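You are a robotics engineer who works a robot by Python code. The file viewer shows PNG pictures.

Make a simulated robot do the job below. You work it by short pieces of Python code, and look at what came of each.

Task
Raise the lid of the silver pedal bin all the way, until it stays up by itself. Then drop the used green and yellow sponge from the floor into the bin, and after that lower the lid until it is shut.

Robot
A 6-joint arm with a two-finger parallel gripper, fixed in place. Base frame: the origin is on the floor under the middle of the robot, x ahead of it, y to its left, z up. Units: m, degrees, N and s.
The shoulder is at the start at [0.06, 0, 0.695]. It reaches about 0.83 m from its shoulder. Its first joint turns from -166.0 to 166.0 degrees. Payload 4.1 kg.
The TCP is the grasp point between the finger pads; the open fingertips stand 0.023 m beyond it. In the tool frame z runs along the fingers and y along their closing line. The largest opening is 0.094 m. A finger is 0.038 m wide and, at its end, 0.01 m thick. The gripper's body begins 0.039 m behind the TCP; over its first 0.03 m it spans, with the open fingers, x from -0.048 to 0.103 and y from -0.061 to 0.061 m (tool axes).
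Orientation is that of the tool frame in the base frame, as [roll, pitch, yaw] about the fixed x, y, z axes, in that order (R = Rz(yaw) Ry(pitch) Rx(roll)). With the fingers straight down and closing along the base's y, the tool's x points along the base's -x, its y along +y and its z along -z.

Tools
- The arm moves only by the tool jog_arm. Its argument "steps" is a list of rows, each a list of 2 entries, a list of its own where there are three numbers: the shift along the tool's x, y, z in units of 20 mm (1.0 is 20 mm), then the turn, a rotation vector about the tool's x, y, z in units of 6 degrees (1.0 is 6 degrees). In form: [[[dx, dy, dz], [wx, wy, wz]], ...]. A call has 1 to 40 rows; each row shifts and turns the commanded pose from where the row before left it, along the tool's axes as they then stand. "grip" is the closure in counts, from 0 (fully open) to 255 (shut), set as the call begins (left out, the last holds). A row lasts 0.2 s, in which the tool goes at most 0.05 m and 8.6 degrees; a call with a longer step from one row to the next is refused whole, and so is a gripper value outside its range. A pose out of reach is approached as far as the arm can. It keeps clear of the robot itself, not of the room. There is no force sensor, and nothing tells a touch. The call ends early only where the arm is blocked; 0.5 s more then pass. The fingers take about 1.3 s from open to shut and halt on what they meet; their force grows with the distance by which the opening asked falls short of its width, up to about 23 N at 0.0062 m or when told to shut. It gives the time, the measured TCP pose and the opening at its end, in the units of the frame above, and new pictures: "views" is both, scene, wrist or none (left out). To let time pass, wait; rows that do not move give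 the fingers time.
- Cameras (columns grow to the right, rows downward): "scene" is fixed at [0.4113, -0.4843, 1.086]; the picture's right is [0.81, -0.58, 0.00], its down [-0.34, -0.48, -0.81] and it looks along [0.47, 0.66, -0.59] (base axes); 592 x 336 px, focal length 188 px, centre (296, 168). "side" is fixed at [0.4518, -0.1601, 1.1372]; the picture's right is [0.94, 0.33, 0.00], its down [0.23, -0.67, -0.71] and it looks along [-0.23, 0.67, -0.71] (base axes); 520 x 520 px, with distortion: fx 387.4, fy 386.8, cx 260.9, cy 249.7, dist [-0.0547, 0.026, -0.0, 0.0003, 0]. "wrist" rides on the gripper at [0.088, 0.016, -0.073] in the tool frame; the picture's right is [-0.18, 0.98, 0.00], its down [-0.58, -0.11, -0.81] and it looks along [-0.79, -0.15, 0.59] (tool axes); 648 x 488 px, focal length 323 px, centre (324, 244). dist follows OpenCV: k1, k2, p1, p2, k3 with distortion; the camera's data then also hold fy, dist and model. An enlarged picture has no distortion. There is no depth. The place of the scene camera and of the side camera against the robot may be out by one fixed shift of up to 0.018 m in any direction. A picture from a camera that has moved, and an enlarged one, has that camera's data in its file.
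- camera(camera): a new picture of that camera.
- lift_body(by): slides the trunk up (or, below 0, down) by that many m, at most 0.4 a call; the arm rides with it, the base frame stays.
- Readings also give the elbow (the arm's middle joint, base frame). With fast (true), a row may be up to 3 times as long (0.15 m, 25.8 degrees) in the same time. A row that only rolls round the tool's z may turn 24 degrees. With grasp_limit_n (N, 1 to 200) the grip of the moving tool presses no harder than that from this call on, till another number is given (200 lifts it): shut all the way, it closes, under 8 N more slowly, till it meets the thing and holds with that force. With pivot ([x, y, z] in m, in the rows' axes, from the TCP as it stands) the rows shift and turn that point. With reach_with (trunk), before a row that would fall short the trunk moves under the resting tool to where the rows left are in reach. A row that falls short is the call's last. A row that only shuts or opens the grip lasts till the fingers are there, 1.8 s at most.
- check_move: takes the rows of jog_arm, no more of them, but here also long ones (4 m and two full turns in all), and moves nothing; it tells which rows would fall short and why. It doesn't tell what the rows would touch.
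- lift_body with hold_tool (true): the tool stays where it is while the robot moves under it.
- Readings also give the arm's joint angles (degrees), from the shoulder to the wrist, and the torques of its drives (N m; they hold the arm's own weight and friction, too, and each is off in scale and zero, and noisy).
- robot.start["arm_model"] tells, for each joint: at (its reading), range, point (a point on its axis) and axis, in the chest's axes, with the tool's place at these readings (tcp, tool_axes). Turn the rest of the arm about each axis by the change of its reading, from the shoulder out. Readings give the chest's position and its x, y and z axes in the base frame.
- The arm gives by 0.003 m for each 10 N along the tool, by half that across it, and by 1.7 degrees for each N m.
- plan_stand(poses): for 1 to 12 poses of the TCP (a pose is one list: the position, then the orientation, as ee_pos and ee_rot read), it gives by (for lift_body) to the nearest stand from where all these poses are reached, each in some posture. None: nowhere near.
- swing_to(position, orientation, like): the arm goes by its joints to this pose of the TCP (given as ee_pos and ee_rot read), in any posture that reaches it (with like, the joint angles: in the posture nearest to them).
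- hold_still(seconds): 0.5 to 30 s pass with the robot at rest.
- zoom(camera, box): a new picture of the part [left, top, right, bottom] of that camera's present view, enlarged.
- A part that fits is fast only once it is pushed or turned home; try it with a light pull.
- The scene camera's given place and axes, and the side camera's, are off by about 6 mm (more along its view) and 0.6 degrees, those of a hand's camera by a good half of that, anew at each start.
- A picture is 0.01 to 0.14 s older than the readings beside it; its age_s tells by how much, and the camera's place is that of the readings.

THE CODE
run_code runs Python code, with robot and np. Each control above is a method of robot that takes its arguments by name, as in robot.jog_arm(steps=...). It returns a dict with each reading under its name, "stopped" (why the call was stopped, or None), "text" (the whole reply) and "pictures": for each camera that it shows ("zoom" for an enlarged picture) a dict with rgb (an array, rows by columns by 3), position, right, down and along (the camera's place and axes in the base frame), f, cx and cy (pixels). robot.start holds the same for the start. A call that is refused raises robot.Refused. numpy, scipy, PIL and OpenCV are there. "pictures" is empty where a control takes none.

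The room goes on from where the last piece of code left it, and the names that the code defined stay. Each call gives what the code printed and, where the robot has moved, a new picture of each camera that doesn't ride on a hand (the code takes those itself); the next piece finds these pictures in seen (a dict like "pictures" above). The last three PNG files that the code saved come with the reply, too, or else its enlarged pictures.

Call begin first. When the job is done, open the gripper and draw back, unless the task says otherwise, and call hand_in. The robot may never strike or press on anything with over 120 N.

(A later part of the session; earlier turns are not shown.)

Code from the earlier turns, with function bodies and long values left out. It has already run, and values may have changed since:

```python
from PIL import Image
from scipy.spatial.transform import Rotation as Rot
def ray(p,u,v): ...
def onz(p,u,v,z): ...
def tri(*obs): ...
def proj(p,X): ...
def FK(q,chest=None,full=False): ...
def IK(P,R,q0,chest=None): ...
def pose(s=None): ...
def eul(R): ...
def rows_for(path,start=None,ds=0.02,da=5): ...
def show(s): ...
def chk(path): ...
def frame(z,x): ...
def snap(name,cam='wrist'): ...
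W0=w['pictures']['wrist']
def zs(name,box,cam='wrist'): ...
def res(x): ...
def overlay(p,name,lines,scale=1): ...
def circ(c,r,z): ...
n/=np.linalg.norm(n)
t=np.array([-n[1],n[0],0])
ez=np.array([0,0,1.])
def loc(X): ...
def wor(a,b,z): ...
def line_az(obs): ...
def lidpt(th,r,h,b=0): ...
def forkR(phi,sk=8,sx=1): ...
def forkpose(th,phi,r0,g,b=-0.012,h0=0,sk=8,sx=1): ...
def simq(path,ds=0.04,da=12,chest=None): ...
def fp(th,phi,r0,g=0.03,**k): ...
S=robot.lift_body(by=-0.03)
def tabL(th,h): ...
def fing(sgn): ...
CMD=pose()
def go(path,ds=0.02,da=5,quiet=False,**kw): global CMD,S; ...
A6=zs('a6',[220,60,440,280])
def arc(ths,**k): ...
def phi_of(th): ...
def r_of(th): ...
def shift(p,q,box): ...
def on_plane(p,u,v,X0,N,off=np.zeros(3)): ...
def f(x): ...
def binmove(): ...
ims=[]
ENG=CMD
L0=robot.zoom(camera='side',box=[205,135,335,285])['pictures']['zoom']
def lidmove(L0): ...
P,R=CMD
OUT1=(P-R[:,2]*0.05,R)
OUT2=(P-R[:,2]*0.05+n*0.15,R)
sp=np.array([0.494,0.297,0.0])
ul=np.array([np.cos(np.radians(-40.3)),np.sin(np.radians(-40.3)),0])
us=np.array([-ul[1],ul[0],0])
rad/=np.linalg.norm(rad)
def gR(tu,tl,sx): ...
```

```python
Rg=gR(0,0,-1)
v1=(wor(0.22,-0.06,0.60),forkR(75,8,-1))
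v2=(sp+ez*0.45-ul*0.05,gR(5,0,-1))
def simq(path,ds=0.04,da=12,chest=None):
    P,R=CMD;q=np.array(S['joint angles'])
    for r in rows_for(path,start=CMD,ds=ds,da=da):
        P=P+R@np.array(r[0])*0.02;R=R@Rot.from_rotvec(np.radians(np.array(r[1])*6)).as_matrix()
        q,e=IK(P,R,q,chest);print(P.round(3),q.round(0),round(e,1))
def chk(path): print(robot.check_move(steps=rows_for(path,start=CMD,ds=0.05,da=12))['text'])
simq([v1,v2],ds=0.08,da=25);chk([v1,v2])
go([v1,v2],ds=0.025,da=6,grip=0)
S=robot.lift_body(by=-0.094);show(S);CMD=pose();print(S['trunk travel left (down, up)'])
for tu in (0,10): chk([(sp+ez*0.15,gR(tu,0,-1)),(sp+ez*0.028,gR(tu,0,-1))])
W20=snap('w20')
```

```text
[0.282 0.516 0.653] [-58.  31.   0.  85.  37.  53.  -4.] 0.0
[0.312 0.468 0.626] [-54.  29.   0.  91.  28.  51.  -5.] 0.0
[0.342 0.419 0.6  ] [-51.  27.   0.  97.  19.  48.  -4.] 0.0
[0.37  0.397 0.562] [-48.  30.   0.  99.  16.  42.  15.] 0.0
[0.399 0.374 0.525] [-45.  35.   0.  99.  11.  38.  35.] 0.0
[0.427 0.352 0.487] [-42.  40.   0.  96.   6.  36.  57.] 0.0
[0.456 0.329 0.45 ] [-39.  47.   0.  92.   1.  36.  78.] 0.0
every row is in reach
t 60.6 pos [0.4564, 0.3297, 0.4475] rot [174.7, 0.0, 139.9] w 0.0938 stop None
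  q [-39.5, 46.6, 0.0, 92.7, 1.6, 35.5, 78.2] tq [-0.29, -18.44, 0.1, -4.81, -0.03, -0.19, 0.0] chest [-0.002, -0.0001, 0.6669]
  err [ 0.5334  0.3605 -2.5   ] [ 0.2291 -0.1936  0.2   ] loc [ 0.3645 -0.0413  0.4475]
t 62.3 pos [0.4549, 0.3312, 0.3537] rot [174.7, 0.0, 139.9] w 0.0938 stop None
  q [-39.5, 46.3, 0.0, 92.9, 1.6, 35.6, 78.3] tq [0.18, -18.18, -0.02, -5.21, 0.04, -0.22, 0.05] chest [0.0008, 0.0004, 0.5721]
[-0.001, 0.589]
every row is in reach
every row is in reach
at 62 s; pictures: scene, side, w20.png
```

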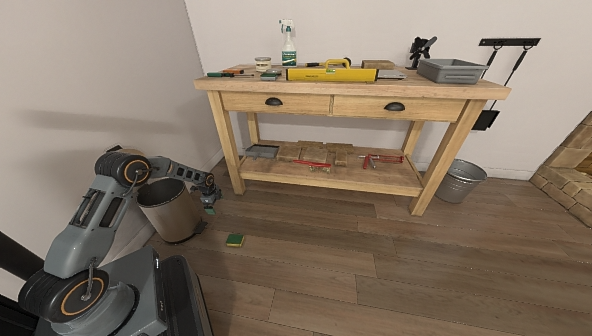

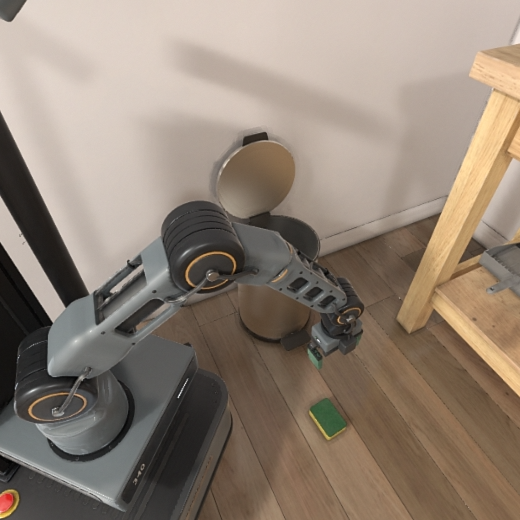

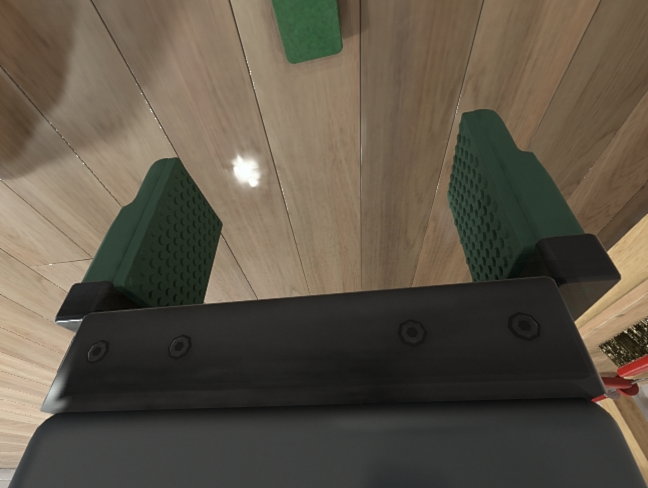

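```python
go([(sp+ez*0.20-ul*0.04,gR(0,0,-1))],ds=0.02)
W21=snap('w21')
go([(sp+ez*0.11,gR(0,0,-1))],ds=0.015)
W22=snap('w22')
```

```text
t 64.3 pos [0.4625, 0.3202, 0.2003] rot [-179.8, 0.3, 139.7] w 0.0938 stop None
  q [-38.6, 70.1, 0.0, 77.9, -0.6, 32.1, 79.5] tq [0.08, -20.59, 0.03, -3.99, -0.07, -0.12, 0.07] chest [0.0008, 0.0004, 0.5721]
  err [-0.9933 -2.6716  0.3   ] [-0.3466 -0.0994 -0.0005] loc [ 0.3756 -0.0436  0.2003]
t 66.1 pos [0.4932, 0.2931, 0.1105] rot [-179.8, 0.3, 139.7] w 0.0938 stop None
  q [-34.2, 86.8, 0.0, 61.0, -0.6, 32.3, 75.1] tq [-0.15, -20.83, -0.01, -3.77, -0.07, -0.1, 0.09] chest [0.0008, 0.0004, 0.5722]
  err [-0.8 -3.9  0.5] [-0.3466 -0.0994 -0.0005] loc [ 0.4164 -0.0408  0.1105]
at 66 s; pictures: scene, side, w21.png, w22.png
```

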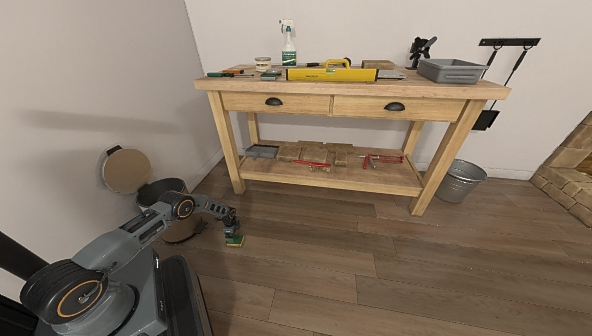

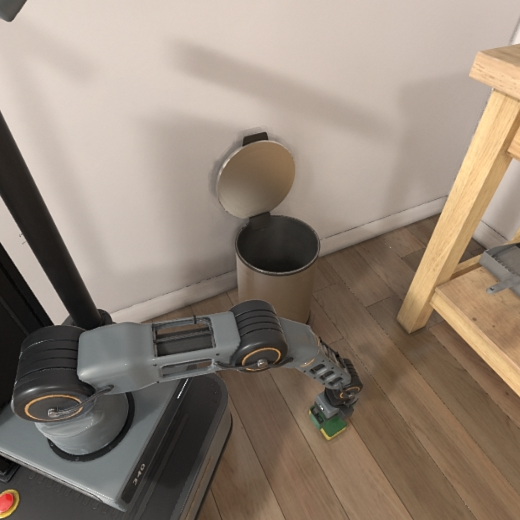

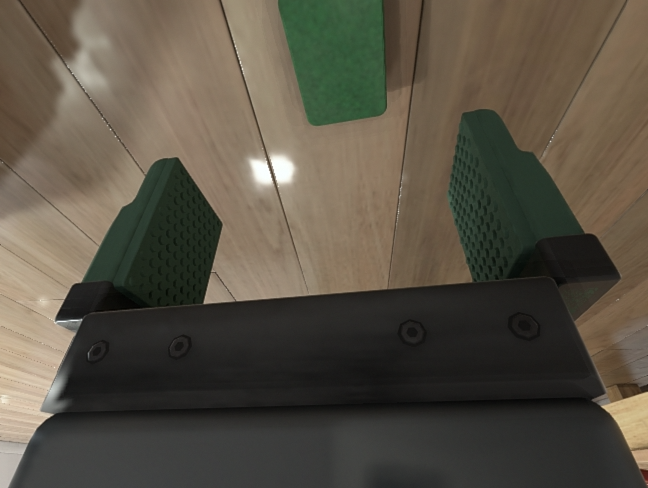

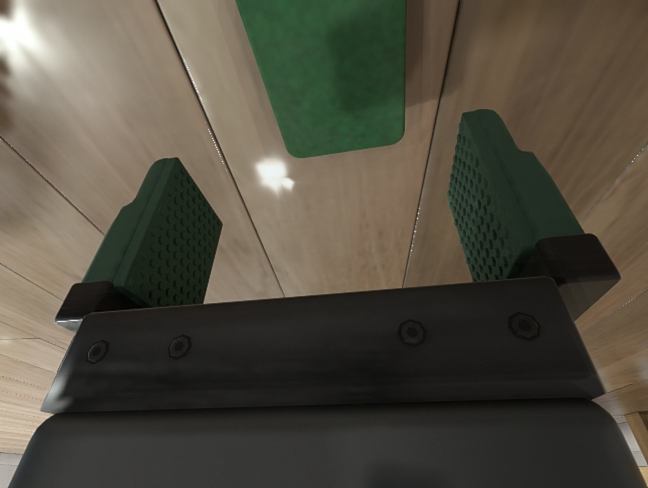

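```python
def sl(X): X=np.array(X)-sp;return np.array([X@ul,X@us,X[2]])
a=tri((W20,289,64),(W21,310,127),(W22,289,158));b=tri((W20,343,53),(W21,387,113),(W22,405,141));print(a,sl(a[0]),b,sl(b[0]))
for zt in (0.03,):
    for p,ps in [(W22,[(235,0),(283,140),(407,0),(405,130),(345,151)]),(W21,[(279,5),(305,112),(383,0),(387,103),(348,121)]),(W0,[(342,62),(364,76),(346,108),(324,96)])]:
        print([sl(onz(p,u,v,zt))[:2] for u,v in ps])
print('tcp',sl(pose()[0]))
```

```text
(array([0.4984, 0.2585, 0.0356]), [0.0004, 0.0004, 0.0004]) [ 0.0282 -0.0265  0.0356] (array([0.5409, 0.3058, 0.0333]), [0.0013, 0.0008, 0.0013]) [0.03   0.0371 0.0333]
[array([-0.0461, -0.0274]), array([ 0.0198, -0.0275]), array([-0.0335,  0.0389]), array([0.0258, 0.0388]), array([0.0335, 0.0053])]
[array([-0.0568, -0.0276]), array([ 0.018 , -0.0286]), array([-0.0473,  0.037 ]), array([0.0224, 0.0374]), array([0.0326, 0.0049])]
[array([-0.071 , -0.0379]), array([-0.0699,  0.0287]), array([0.0261, 0.0365]), array([ 0.0263, -0.0332])]
tcp [ 0.0019 -0.0035  0.1105]
at 66 s; pictures: none, as the robot has not moved
```

```python
CMD=(pose()[0],CMD[1])
G=sp-0.018*ul+0.006*us
Rg=gR(0,0,-1)
chk([(G+ez*0.075,Rg),(G+ez*0.031,Rg)])
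go([(G+ez*0.075,Rg)],ds=0.01)
go([(G+ez*0.031,Rg)],ds=0.007)
W23=snap('w23')
Bz=zs('b3',[270,360,390,460],'side')
```

```text
every row is in reach
t 67.6 pos [0.4839, 0.313, 0.0758] rot [-179.8, 0.3, 139.7] w 0.0938 stop None
  q [-36.6, 94.9, 0.0, 50.8, -0.6, 34.4, 77.5] tq [0.39, -20.79, -0.1, -4.77, 0.09, -0.02, 0.0] chest [0.0008, 0.0004, 0.5721]
  err [-0.2527 -0.2182  0.8   ] [-0.3466 -0.0994 -0.0005] loc [ 0.3957 -0.0335  0.0758]
t 69.4 pos [0.484, 0.3136, 0.0322] rot [-179.9, 0.3, 139.7] w 0.0938 stop None
  q [-36.7, 106.8, 0.0, 34.2, -0.5, 39.1, 77.4] tq [0.84, -20.04, 0.05, -4.56, 0.02, -0.11, 0.03] chest [0.0008, 0.0004, 0.5721]
  err [-0.1527  0.3818  1.2   ] [-0.2703 -0.1641 -0.0003] loc [ 0.3953 -0.033   0.0322]
at 69 s; pictures: scene, side, w23.png, b3.png
```

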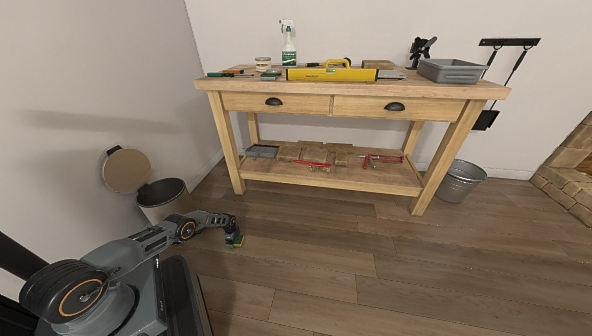

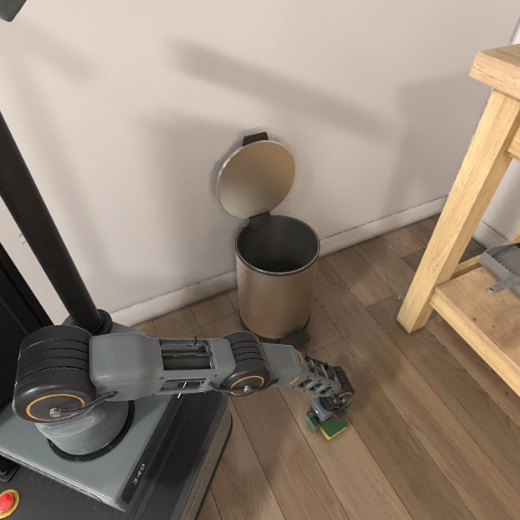

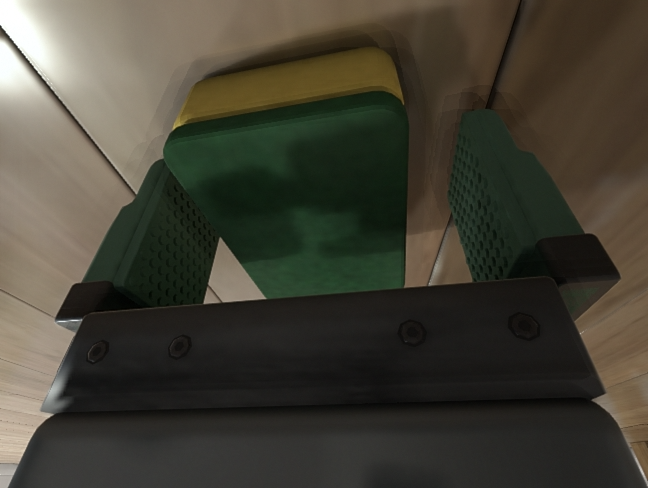

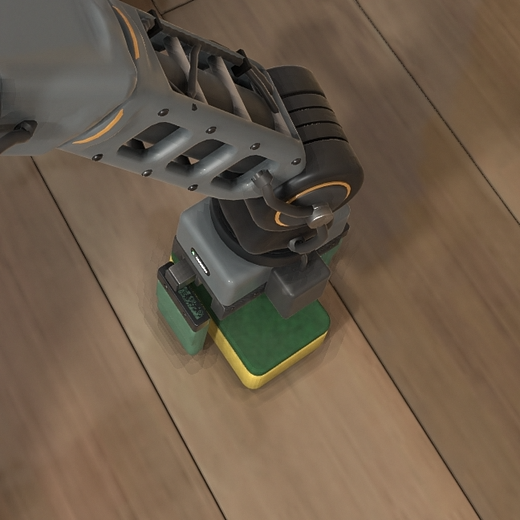

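```python
S=robot.jog_arm(steps=[[[0,0,0],[0,0,0]]]*6,grip=255,grasp_limit_n=10);show(S)
go([(G+ez*0.12,Rg)],ds=0.012)
W24=snap('w24')
```

```text
t 73.5 pos [0.4843, 0.3135, 0.0321] rot [-179.7, -0.1, 139.7] w 0.0514 stop None
  q [-36.5, 107.2, 0.0, 33.3, 0.1, 39.8, 76.8] tq [0.2, -20.0, -0.28, -4.8, 0.01, -0.04, 0.06] chest [0.0008, 0.0004, 0.5721]
t 75.7 pos [0.4849, 0.3157, 0.1201] rot [-179.9, 0.0, 139.7] w 0.0473 stop None
  q [-36.6, 85.8, 0.0, 60.9, 0.0, 33.2, 76.9] tq [0.05, -20.23, -0.29, -4.58, 0.0, 0.06, 0.08] chest [0.0008, 0.0004, 0.5721]
  err [0.7473 2.4818 0.1   ] [-0.0763  0.0647 -0.    ] loc [ 0.3945 -0.0309  0.1201]
at 76 s; pictures: scene, side, w24.png
```

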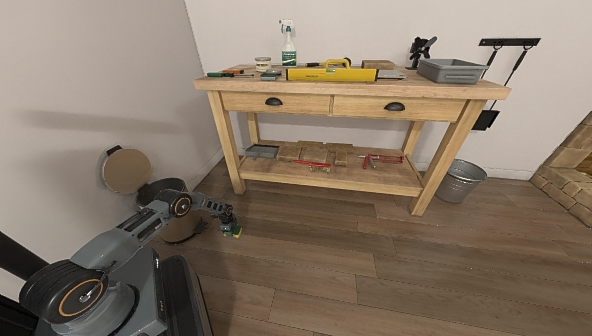

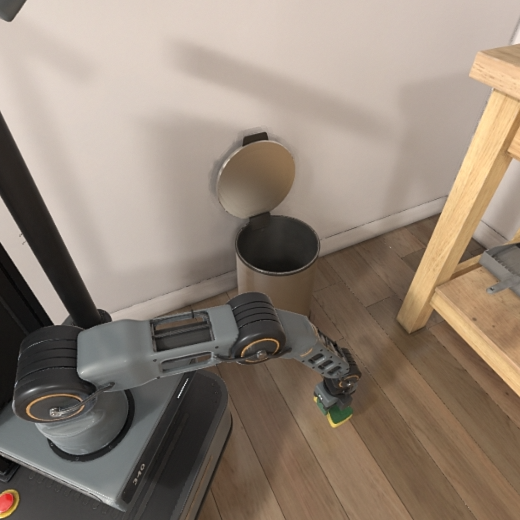

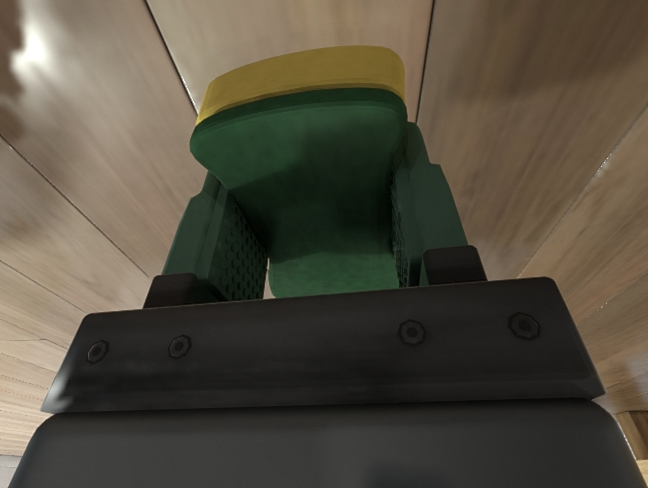

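```python
rb=np.array([0.17,0.618,0]);rb/=np.linalg.norm(rb)
Rd=frame(-ez+np.tan(np.radians(15))*rb,-t)
c1=(G+ez*0.40,gR(5,0,-1))
c2=(wor(0.20,-0.03,0.46),frame(-ez+np.tan(np.radians(10))*rb,-t-0.3*n))
c3=(wor(0.01,-0.005,0.45),Rd)
simq([c1,c2,c3],ds=0.08,da=25);chk([c1,c2,c3,(wor(0.01,-0.005,0.37),Rd)])
go([c1],ds=0.025)
print(S['width'])
go([c2,c3],ds=0.02,da=5)
W25=snap('w25')
B4=zs('b4',[190,130,370,360],'side')
```

```text
[0.484 0.313 0.19 ] [-36.  73.   0.  74.   1.  32.  76.] 0.0
[0.484 0.313 0.26 ] [-36.  62.   0.  82.   1.  33.  76.] 0.0
[0.484 0.313 0.33 ] [-36.  52.   0.  87.   1.  37.  75.] 0.0
[0.484 0.313 0.4  ] [-36.  43.   0.  90.   2.  43.  75.] 0.0
[0.439 0.36  0.42 ] [-43.  39.   0.  92.   2.  42.  59.] 0.0
[0.394 0.408 0.44 ] [-50.  37.   0.  92.   3.  43.  43.] 0.0
[0.349 0.455 0.46 ] [-57.  36.   0.  89.   4.  45.  26.] 0.0
[0.31  0.506 0.457] [-63.  40.   0.  84.   3.  45.  28.] 0.0
[0.272 0.557 0.453] [-69.  45.   0.  76.   2.  46.  30.] 0.0
[0.233 0.608 0.45 ] [-74.  52.   0.  65.   0.  49.  30.] 0.0
every row is in reach
t 78.5 pos [0.4849, 0.3156, 0.3994] rot [175.2, 0.1, 139.7] w 0.0473 stop None
  q [-36.2, 43.3, 0.0, 88.8, 1.6, 43.3, 75.4] tq [0.28, -18.08, -0.05, -5.43, 0.03, -0.15, 0.06] chest [0.0008, 0.0004, 0.5721]
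  err [ 0.7473  2.3818 -0.6   ] [-0.2172  0.0531 -0.0002] loc [ 0.3946 -0.0309  0.3994]
0.0473
t 83.9 pos [0.2336, 0.6106, 0.4481] rot [172.6, 12.8, -137.4] w 0.0473 stop None
  q [-74.1, 52.7, 0.0, 63.0, -0.2, 49.5, 30.7] tq [0.69, -21.53, -0.02, -6.56, 0.14, -0.4, 0.01] chest [0.0008, 0.0004, 0.5721]
  err [ 0.2281  2.9592 -1.9   ] [-0.3323 -0.2627 -0.3408] loc [ 0.0081 -0.0028  0.4481]
at 84 s; pictures: scene, side, w25.png, b4.png
```

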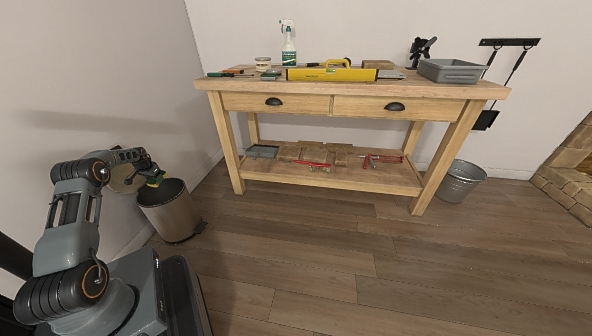

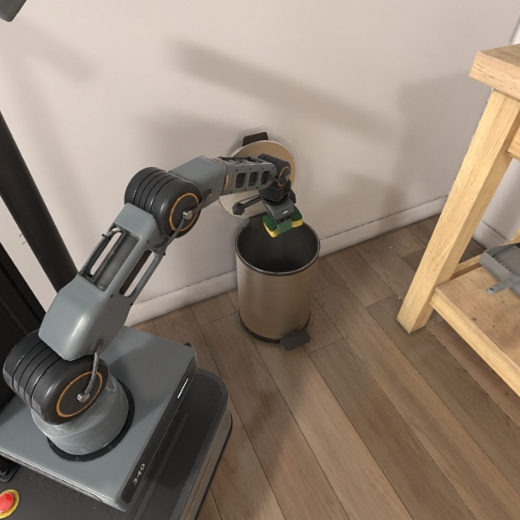

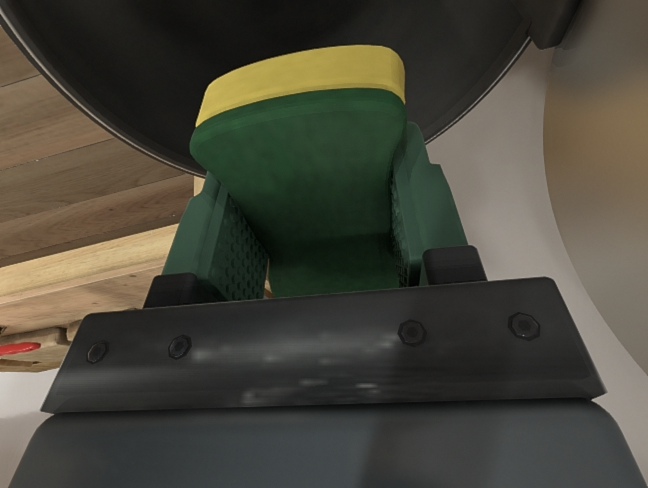

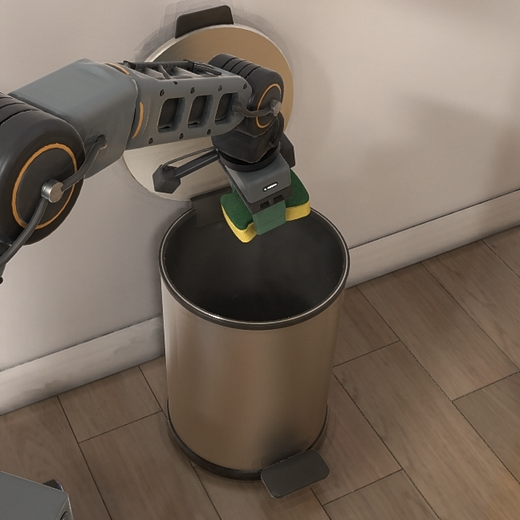

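```python
go([(wor(0.008,-0.005,0.372),Rd)],ds=0.012)
B5=zs('b5',[190,130,370,360],'side')
S=robot.jog_arm(steps=[[[0,0,0],[0,0,0]]]*6,grip=0);show(S)
robot.hold_still(seconds=1.0)
go([(wor(0.03,-0.04,0.47),Rd)],ds=0.015)
W26=snap('w26')
B6=zs('b6',[190,130,370,360],'side')
```

```text
t 85.6 pos [0.2348, 0.6134, 0.3696] rot [172.6, 12.8, -137.4] w 0.0473 stop None
  q [-74.2, 60.3, 0.0, 62.9, -0.2, 42.0, 30.8] tq [0.32, -21.73, 0.1, -6.47, 0.04, -0.26, 0.0] chest [0.0008, 0.0004, 0.5721]
  err [ 2.8323  4.335  -2.4   ] [-0.3323 -0.2627 -0.3408] loc [0.0069 0.0001 0.3696]
t 87.8 pos [0.2353, 0.6132, 0.3691] rot [172.6, 12.6, -136.9] w 0.0935 stop None
  q [-74.1, 60.4, 0.0, 62.9, 0.0, 42.0, 30.1] tq [0.22, -21.61, -0.12, -6.63, 0.02, -0.29, 0.04] chest [0.0008, 0.0004, 0.5721]
t 90.9 pos [0.2238, 0.5725, 0.4675] rot [172.6, 12.6, -136.9] w 0.0935 stop None
  q [-74.1, 43.0, 0.0, 76.9, 0.0, 45.3, 30.0] tq [0.13, -19.92, -0.2, -6.64, 0.01, -0.22, 0.04] chest [0.0008, 0.0004, 0.5721]
  err [ 1.3095  3.6741 -2.5   ] [-0.4676 -0.1179  0.16  ] loc [ 0.0283 -0.0365  0.4675]
at 91 s; pictures: scene, side, b5.png, w26.png, b6.png
```

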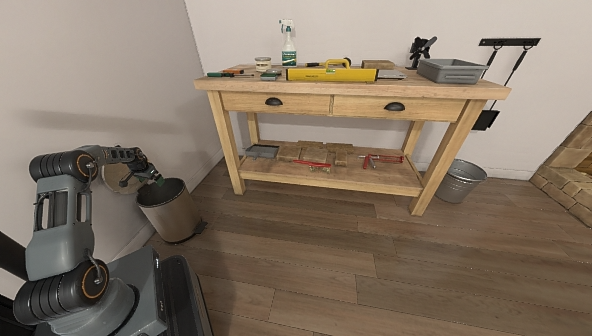

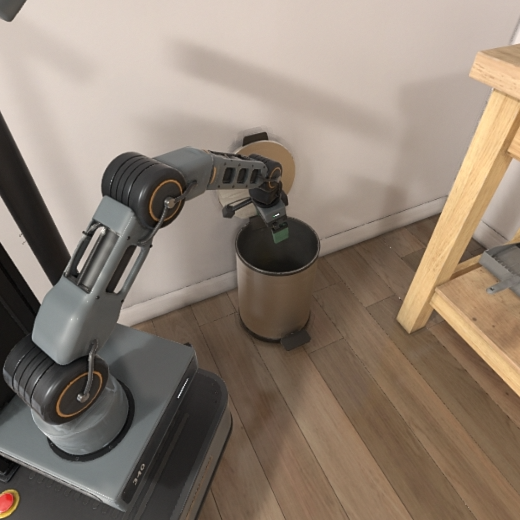

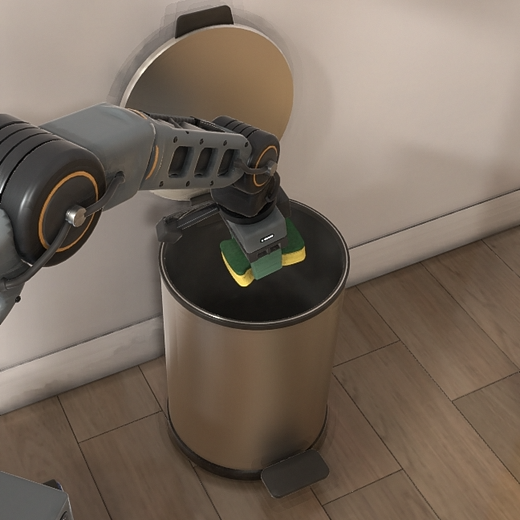

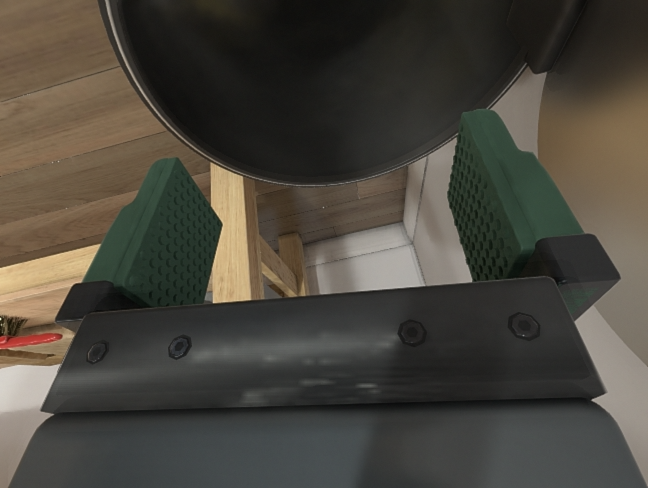

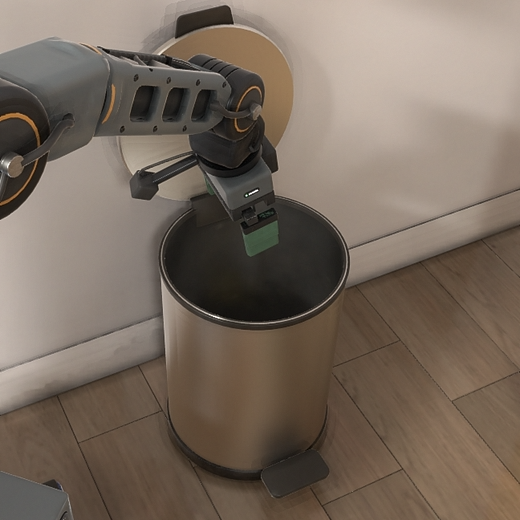

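```python
go([(wor(0.10,-0.05,0.49),Rd)],ds=0.02)
S=robot.lift_body(by=0.094);show(S);CMD=pose()
Rl=frame(-ez*1.0-n*0.5-t*0.12,-t)
Pl=wor(0.03,0.0,0.56)
print(IK(Pl,Rl,S['joint angles']));chk([(Pl,Rl)])
cam=dict(position=Pl+Rl@np.array([0.088,0.016,-0.073]),right=Rl@np.array([-0.18,0.98,0]),down=Rl@np.array([-0.58,-0.11,-0.81]),along=Rl@np.array([-0.79,-0.15,0.59]),f=323,cx=324,cy=244)
print(loc(cam['position']),proj(cam,[wor(0,0,0.03),wor(0,0.1,0.03)]))
```

```text
t 92.1 pos [0.265, 0.5142, 0.4887] rot [172.4, 12.6, -136.9] w 0.0935 stop None
  q [-67.7, 34.1, 0.0, 88.3, 2.5, 42.8, 22.1] tq [0.28, -17.26, -0.14, -6.77, -0.02, -0.26, 0.06] chest [0.0008, 0.0004, 0.5721]
  err [ 0.4842  2.2412 -1.3   ] [-0.3249  0.015   0.204 ] loc [ 0.0987 -0.0481  0.4887]
t 93.7 pos [0.2654, 0.5151, 0.5809] rot [172.6, 12.7, -136.8] w 0.0935 stop None
  q [-67.8, 34.2, 0.0, 88.3, 2.4, 43.0, 22.3] tq [0.14, -17.94, -0.04, -6.71, 0.04, -0.25, 0.06] chest [-0.0002, 0.0005, 0.6652]
(array([-64.8629,  57.7793,   0.    ,  52.6515,  29.1301,  68.8435,
         8.2751]), np.float64(1.9786287585853501e-13))
every row is in reach
[ 0.0523 -0.0797  0.6405] [[190.0036   8.2671]
 [218.3319  78.713 ]]
at 94 s; pictures: scene, side
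```

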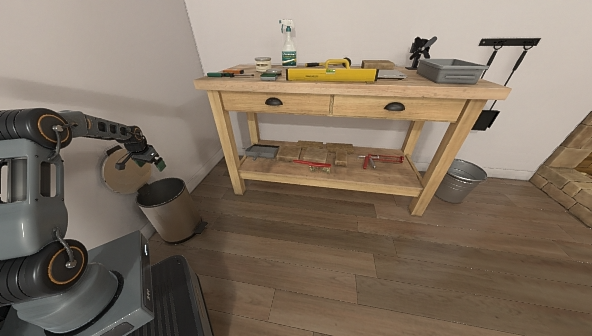

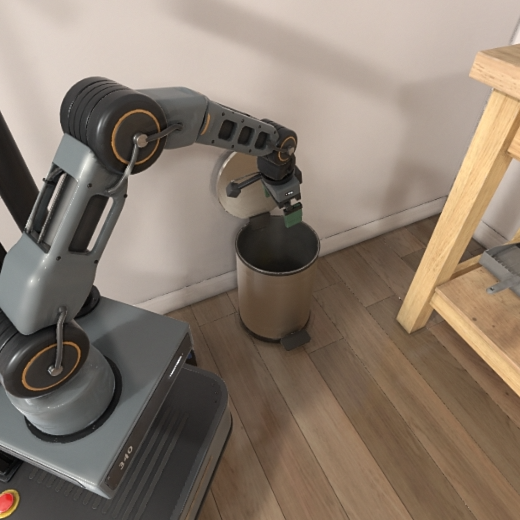

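```python
Rl=frame(-ez*1.0-n*0.45-t*0.28,-t)
Pl=wor(0.04,-0.025,0.56)
print(IK(Pl,Rl,S['joint angles']));chk([(Pl,Rl)])
go([(Pl,Rl)])
W27=snap('w27')
A27=zs('a27',[90,0,330,180])
```

```text
(array([-64.719 ,  57.6673,   0.    ,  53.038 ,  28.0456,  77.1142,
         8.7552]), np.float64(2.0444491974241636e-11))
every row is in reach
t 95.5 pos [0.2395, 0.5713, 0.5612] rot [155.0, -13.2, -129.4] w 0.0935 stop None
  q [-64.7, 57.4, 0.0, 53.3, 28.2, 77.3, 8.8] tq [0.02, -21.92, -0.13, -6.25, 0.57, 0.1, 0.01] chest [-0.0002, 0.0006, 0.6653]
  err [-0.6927 -0.9364  1.2   ] [-0.0701  0.1686  0.0035] loc [ 0.0402 -0.0262  0.5612]
at 96 s; pictures: scene, side, w27.png, a27.png
```

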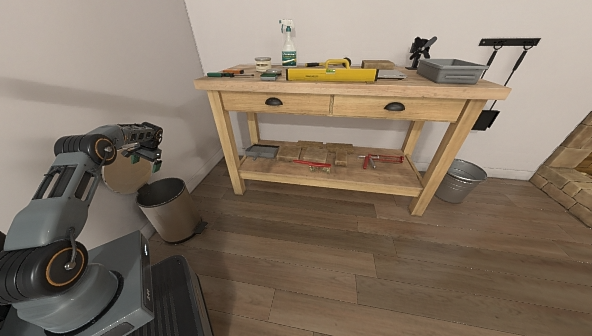

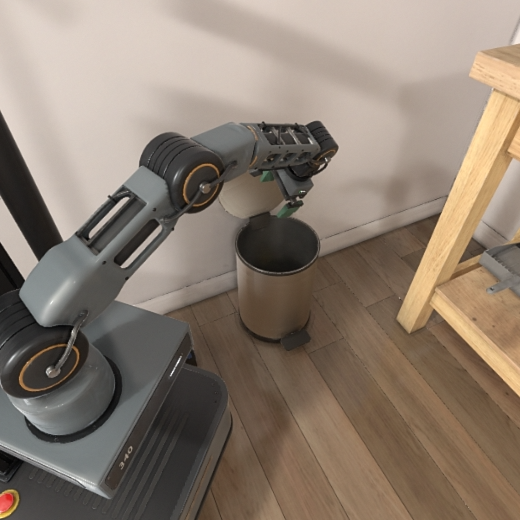

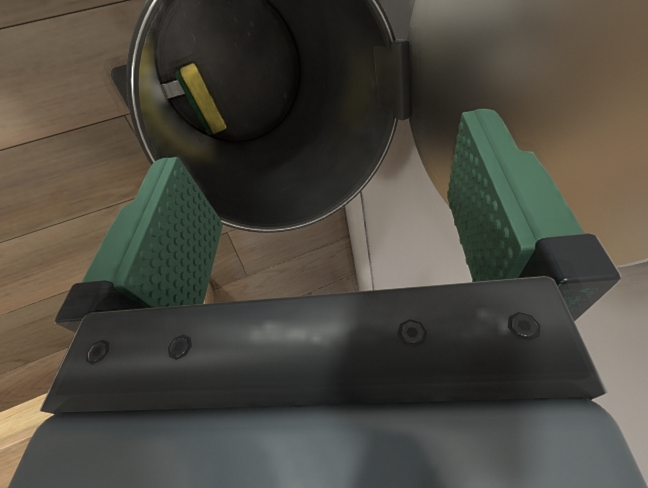

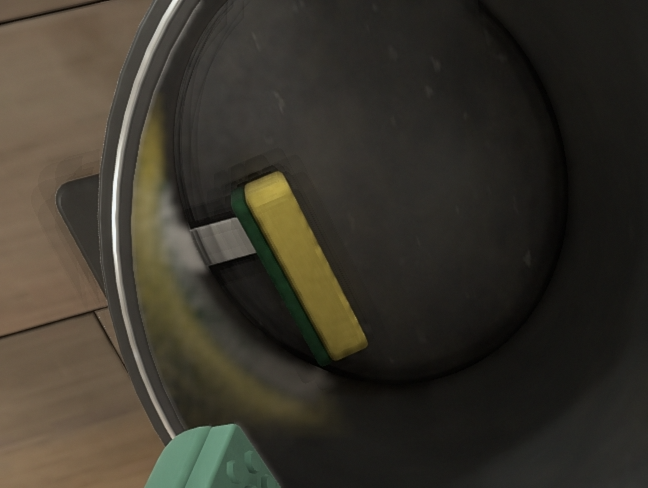

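```python
chk([OUT2,OUT1])
go([(wor(0.10,-0.025,0.62),Rl),OUT2],grip=184,grasp_limit_n=200)
go([OUT1],ds=0.015)
go([(ENG[0]+ez*0.016,ENG[1])],ds=0.006)
A28=zs('a28',[220,60,440,280])
lidmove(L0);binmove()
Image.fromarray(np.hstack([ims[-1]['rgb'],A28['rgb']])).save('cmp.png')
```

```text
every row is in reach
t 98.2 pos [0.2515, 0.5626, 0.681] rot [138.4, 5.8, -141.2] w 0.0263 stop None
  q [-61.1, 33.4, 0.0, 78.7, 45.8, 54.8, -3.0] tq [0.0, -18.45, -0.05, -6.91, 0.76, -0.19, 0.02] chest [-0.0002, 0.0005, 0.6652]
  err [-0.6121 -1.5928  1.7978] [-0.0385  0.2402 -0.4933] loc [ 0.0548 -0.0237  0.681 ]
t 100.6 pos [0.1449, 0.6707, 0.6823] rot [138.5, 5.7, -141.1] w 0.0263 stop None
  q [-75.4, 47.0, 0.0, 55.5, 37.8, 52.8, 17.5] tq [-0.17, -20.99, -0.17, -7.06, 0.7, -0.44, 0.0] chest [-0.0002, 0.0005, 0.6652]
  err [-1.8988 -0.3063  3.0978] [-0.1789  0.2551 -0.4036] loc [-0.097  -0.0237  0.6823]
t 102.9 pos [0.1282, 0.6983, 0.6453] rot [138.5, 5.9, -141.0] w 0.0263 stop None
  q [-77.6, 55.2, 0.0, 47.1, 36.9, 51.5, 19.8] tq [-0.07, -22.45, -0.05, -7.11, 0.55, -0.47, 0.09] chest [-0.0002, 0.0005, 0.6652]
  err [-0.6561 -0.8159  3.3524] [-0.0529  0.0998 -0.3036] loc [-0.1284 -0.0162  0.6453]
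lid [-0.0072  0.0227]
rim [-0.0177 -0.0011] pedal [ 0.0544 -0.0255]
at 103 s; pictures: scene, side, a28.png, cmp.png
```

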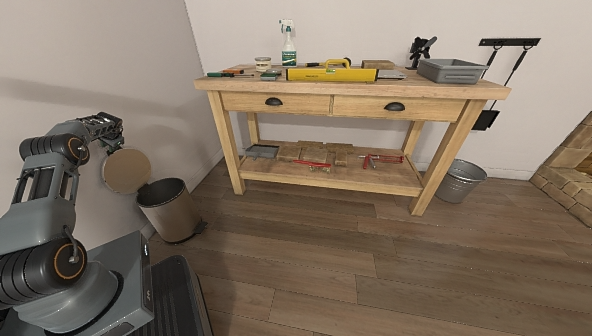

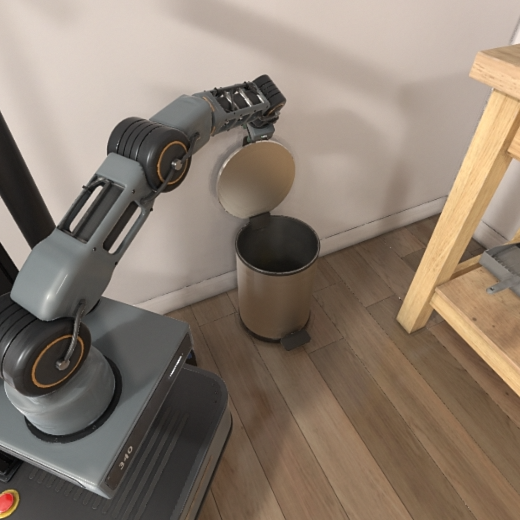

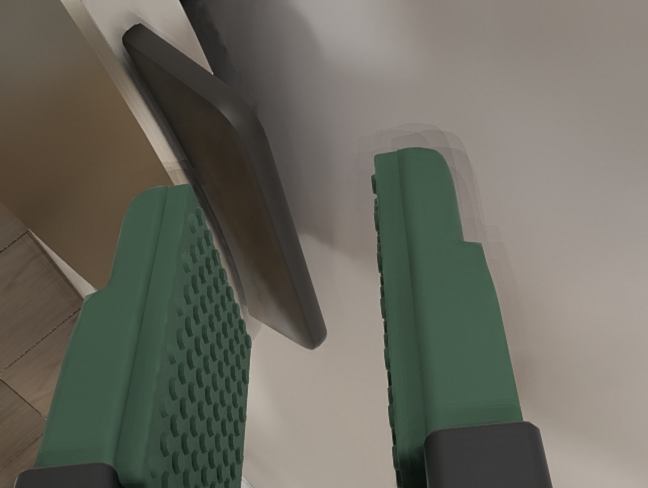

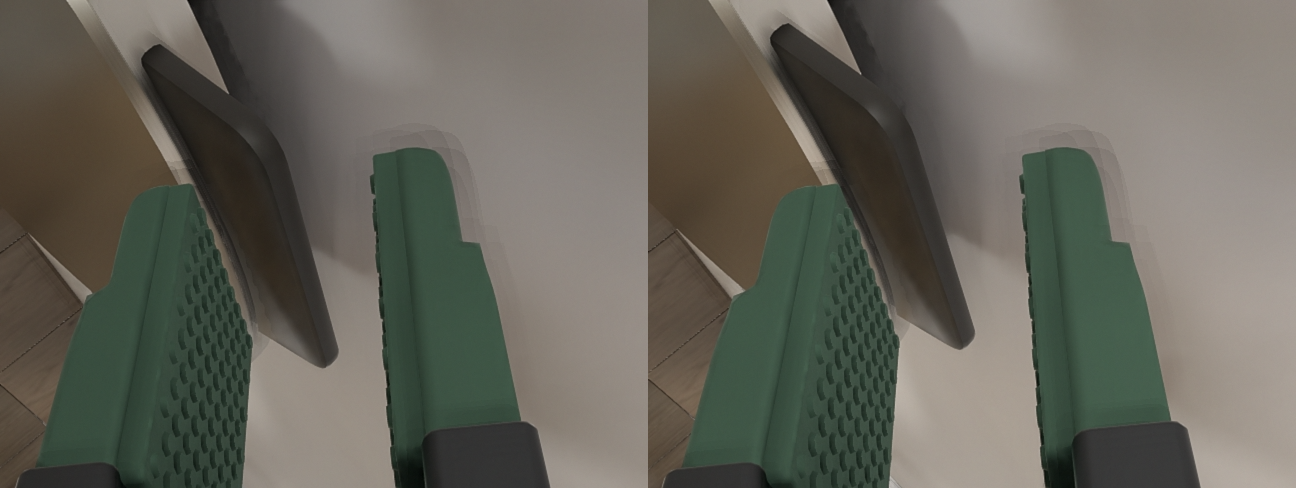

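```python
CMD=(pose()[0]+np.array([0.0008,0,0.0017]),CMD[1])
go([(ENG[0]+ez*0.001,ENG[1])],ds=0.004)
A29=zs('a29',[220,60,440,280])
go(arc([91,90,89,88],g=0.026),ds=0.003)
A30=zs('a30',[220,60,440,280])
go(arc([87,86,85,84],g=0.026),ds=0.003)
robot.hold_still(seconds=0.7)
A31=zs('a31',[220,60,440,280])
binmove()
```

```text
t 104.4 pos [0.1286, 0.7007, 0.6256] rot [138.5, 5.9, -141.0] w 0.0263 stop None
  q [-77.6, 56.3, 0.0, 48.6, 38.2, 49.5, 17.7] tq [0.22, -22.27, -0.09, -7.23, 0.65, -0.42, 0.03] chest [-0.0002, 0.0006, 0.6652]
  err [-0.2561  1.5841 -1.3476] [-0.0529  0.0998 -0.3036] loc [-0.1298 -0.0143  0.6256]
t 106.4 pos [0.1406, 0.6876, 0.6245] rot [137.9, 6.2, -141.2] w 0.0264 stop None
  q [-76.2, 53.1, 0.0, 54.9, 41.2, 47.5, 13.0] tq [0.6, -21.21, -0.08, -7.0, 0.51, -0.29, 0.05] chest [-0.0002, 0.0005, 0.6652]
  err [-0.6553  1.0599 -1.5104] [ 0.3137 -0.0369 -0.4405] loc [-0.1121 -0.0149  0.6245]
t 108.3 pos [0.1543, 0.6747, 0.6218] rot [136.8, 6.1, -141.1] w 0.0264 stop None
  q [-74.5, 50.9, 0.0, 59.4, 44.6, 46.7, 8.4] tq [0.22, -20.46, -0.04, -6.91, 0.63, -0.26, 0.01] chest [-0.0002, 0.0005, 0.6652]
  err [ 0.4776  0.906  -2.992 ] [ 0.3863  0.0299 -0.2272] loc [-0.0933 -0.0142  0.6218]
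rim [-0.0007  0.0085] pedal [0.002 0.005]
at 109 s; pictures: scene, side, a29.png, a30.png, a31.png
```

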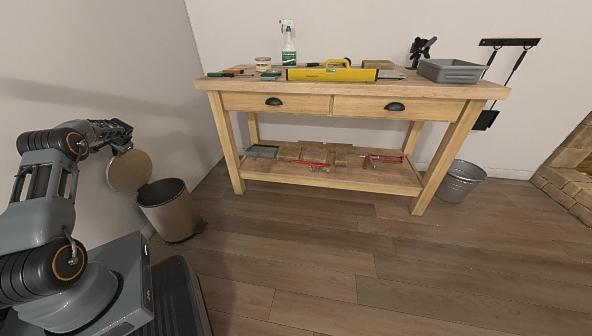

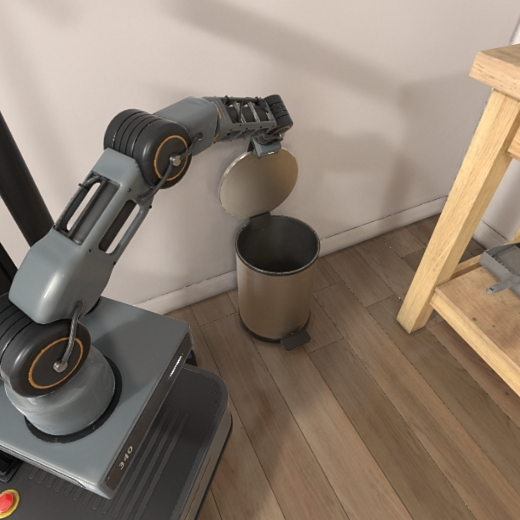

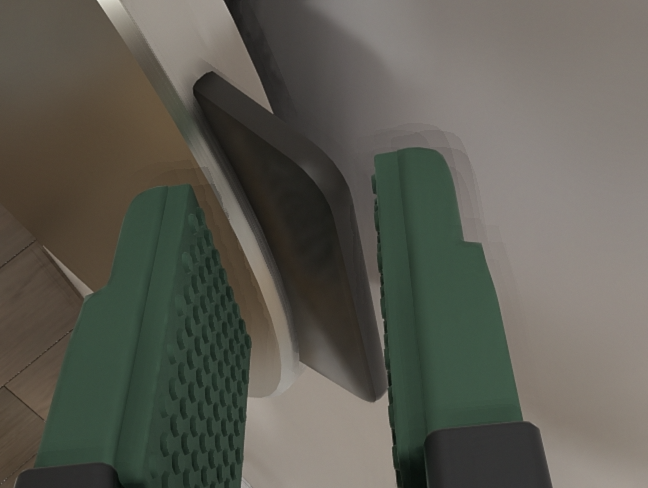

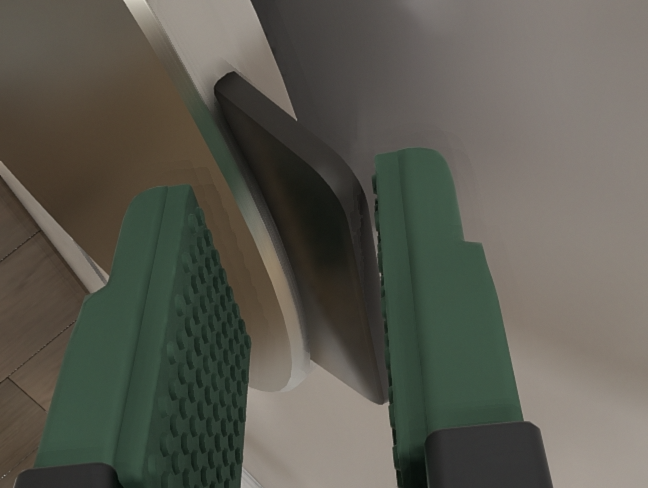

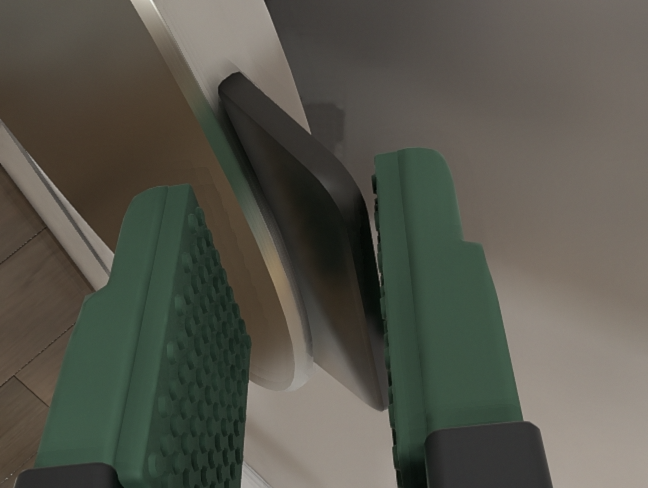

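```python
go(arc(np.arange(83,73,-1),g=0.026),ds=0.005)
A32=zs('a32',[220,60,440,280])
binmove()
go(arc(np.arange(72,59,-2),g=0.026),ds=0.005)
A33=zs('a33',[220,60,440,280])
binmove()
```

```text
t 111.4 pos [0.1835, 0.6431, 0.6145] rot [135.6, 5.8, -141.4] w 0.0263 stop None
  q [-70.5, 46.7, 0.0, 68.8, 50.5, 46.0, -1.1] tq [0.03, -20.29, 0.08, -6.98, 0.62, -0.16, 0.08] chest [-0.0002, 0.0006, 0.6652]
  err [-0.934   0.3537 -2.8124] [ 0.4129  0.3123 -0.4065] loc [-0.0503 -0.0156  0.6145]
rim [-0.0111  0.0155] pedal [0.0141 0.0046]
t 114.5 pos [0.2246, 0.6022, 0.5907] rot [130.0, 5.0, -141.8] w 0.0264 stop None
  q [-63.8, 44.5, 0.0, 79.3, 64.4, 47.5, -19.5] tq [-0.1, -19.16, -0.17, -6.54, 0.75, 0.3, 0.06] chest [-0.0002, 0.0005, 0.6652]
  err [-1.7321  1.9486 -2.8929] [-0.0121  0.2138 -0.2749] loc [ 0.0077 -0.0151  0.5907]
rim [-0.0075  0.0034] pedal [0.1371 0.1019]
at 115 s; pictures: scene, side, a32.png, a33.png
```

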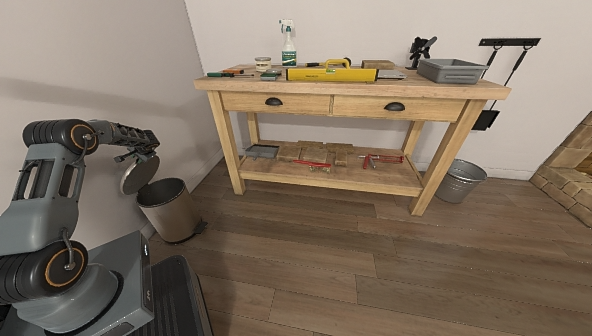

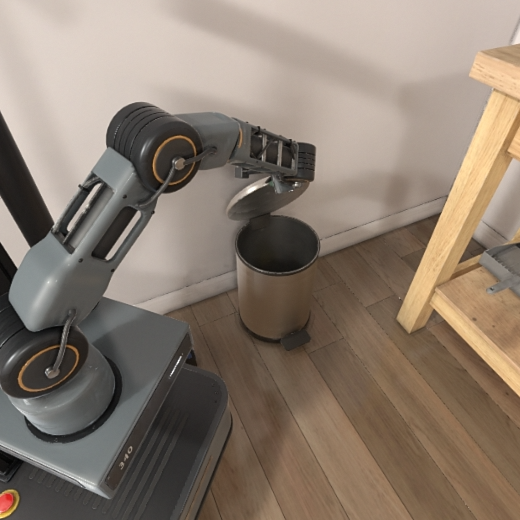

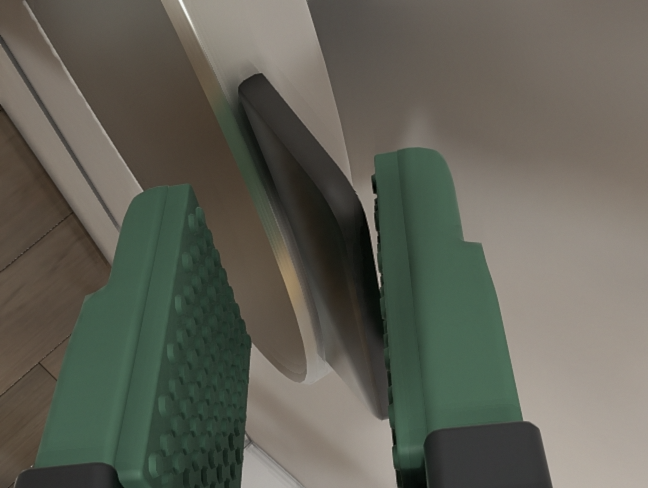

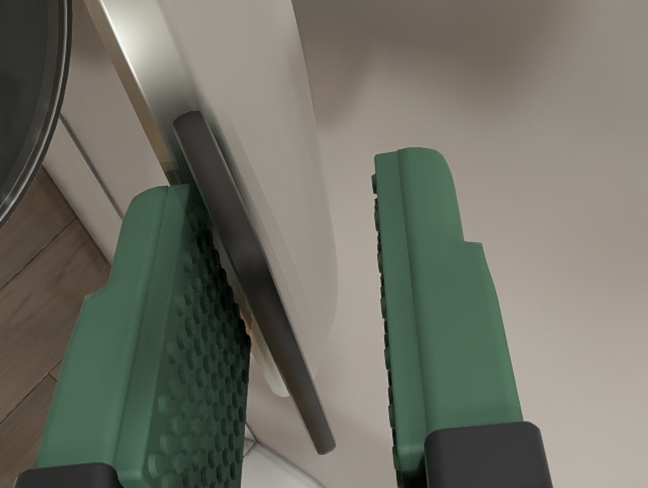

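```python
go(arc(np.arange(58,29,-2),g=0.026),ds=0.012)
A34=zs('a34',[220,60,440,280])
go(arc(np.arange(28,9,-2),g=0.026),ds=0.012)
A35=zs('a35',[220,60,440,280])
```

```text
t 118.0 pos [0.2984, 0.5295, 0.4943] rot [110.4, 2.9, -143.1] w 0.0265 stop None
  q [-49.7, 57.6, 0.0, 84.9, 87.9, 65.6, -52.5] tq [-0.16, -19.62, -0.09, -5.14, 0.82, 0.86, 0.11] chest [-0.0002, 0.0005, 0.6652]
  err [ 0.0806  2.2613 -3.6013] [ 0.1598  0.0244 -0.1994] loc [ 0.1113 -0.0136  0.4943]
t 120.5 pos [0.3233, 0.5008, 0.4066] rot [95.6, 1.0, -143.3] w 0.0266 stop None
  q [-44.4, 77.8, 0.0, 71.7, 93.9, 81.3, -60.5] tq [0.69, -20.78, -0.17, -4.5, 0.75, 1.08, 0.15] chest [-0.0002, 0.0006, 0.6652]
  err [-0.7859 -0.3051 -3.3661] [0.3737 0.0707 0.0674] loc [ 0.1492 -0.016   0.4066]
at 120 s; pictures: scene, side, a34.png, a35.png
```

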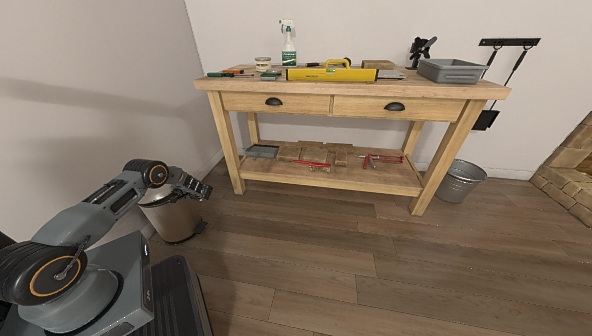

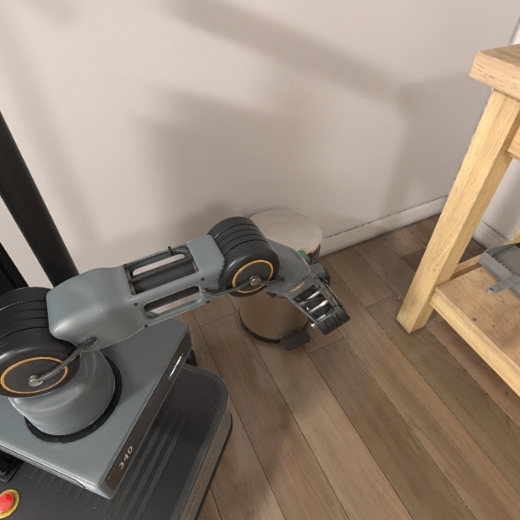

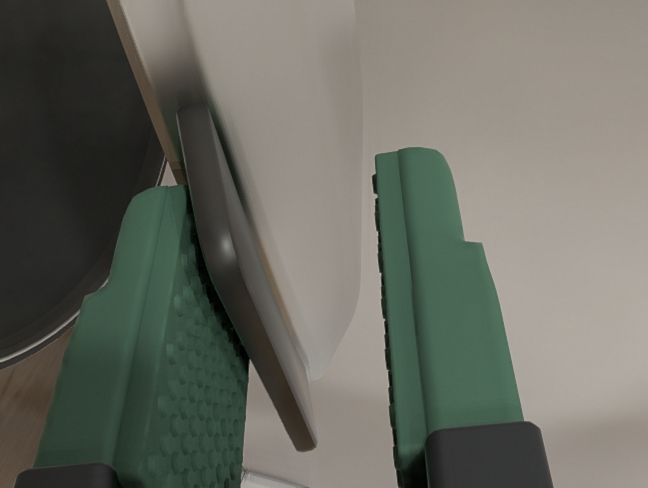

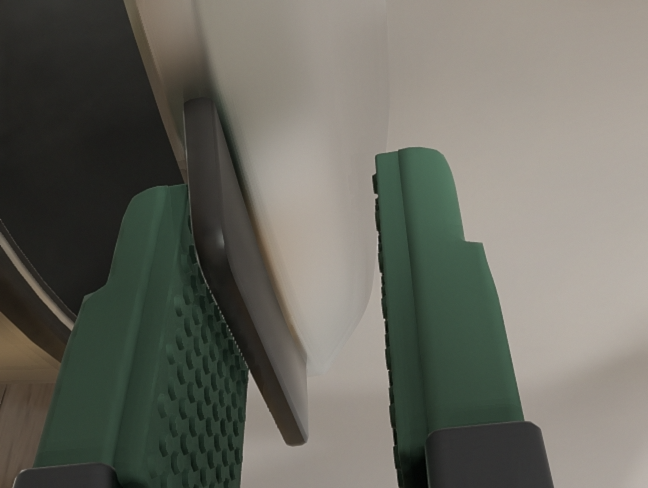

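```python
go([fp(th,th*0.6,0.259,g=0.026) for th in (8,6,4,3,2,1,0)]+[fp(0,0,0.259,g=0.026,h0=-0.006)],ds=0.004)
robot.hold_still(seconds=1.0)
A36=zs('a36',[220,60,440,280])
go([fp(0,0,0.29,g=0.026,h0=-0.007)],ds=0.006)
A37=zs('a37',[220,60,440,280])
Image.fromarray(np.hstack([A6['rgb'],A36['rgb']])).save('cmp.png')
```

```text
t 124.5 pos [0.3272, 0.4985, 0.3525] rot [89.7, 0.2, -143.6] w 0.0264 stop None
  q [-43.7, 90.8, 0.0, 58.6, 96.4, 86.6, -59.7] tq [0.23, -20.73, -0.26, -4.25, 0.69, 0.95, 0.05] chest [-0.0002, 0.0005, 0.6652]
  err [-1.9577  2.539  -4.5   ] [ 0.3601  0.0177 -0.1943] loc [ 0.1536 -0.0148  0.3525]
t 127.2 pos [0.3485, 0.4744, 0.3529] rot [89.8, 0.2, -143.6] w 0.0264 stop None
  q [-40.2, 91.2, 0.0, 58.0, 93.3, 88.3, -59.3] tq [-0.45, -19.8, -0.13, -4.24, 0.71, 0.91, 0.1] chest [-0.0002, 0.0005, 0.6652]
  err [-2.4225  0.5138 -3.1   ] [ 0.2797 -0.0418 -0.1945] loc [ 0.1857 -0.0166  0.3529]
at 127 s; pictures: scene, side, a36.png, a37.png, cmp.png
```

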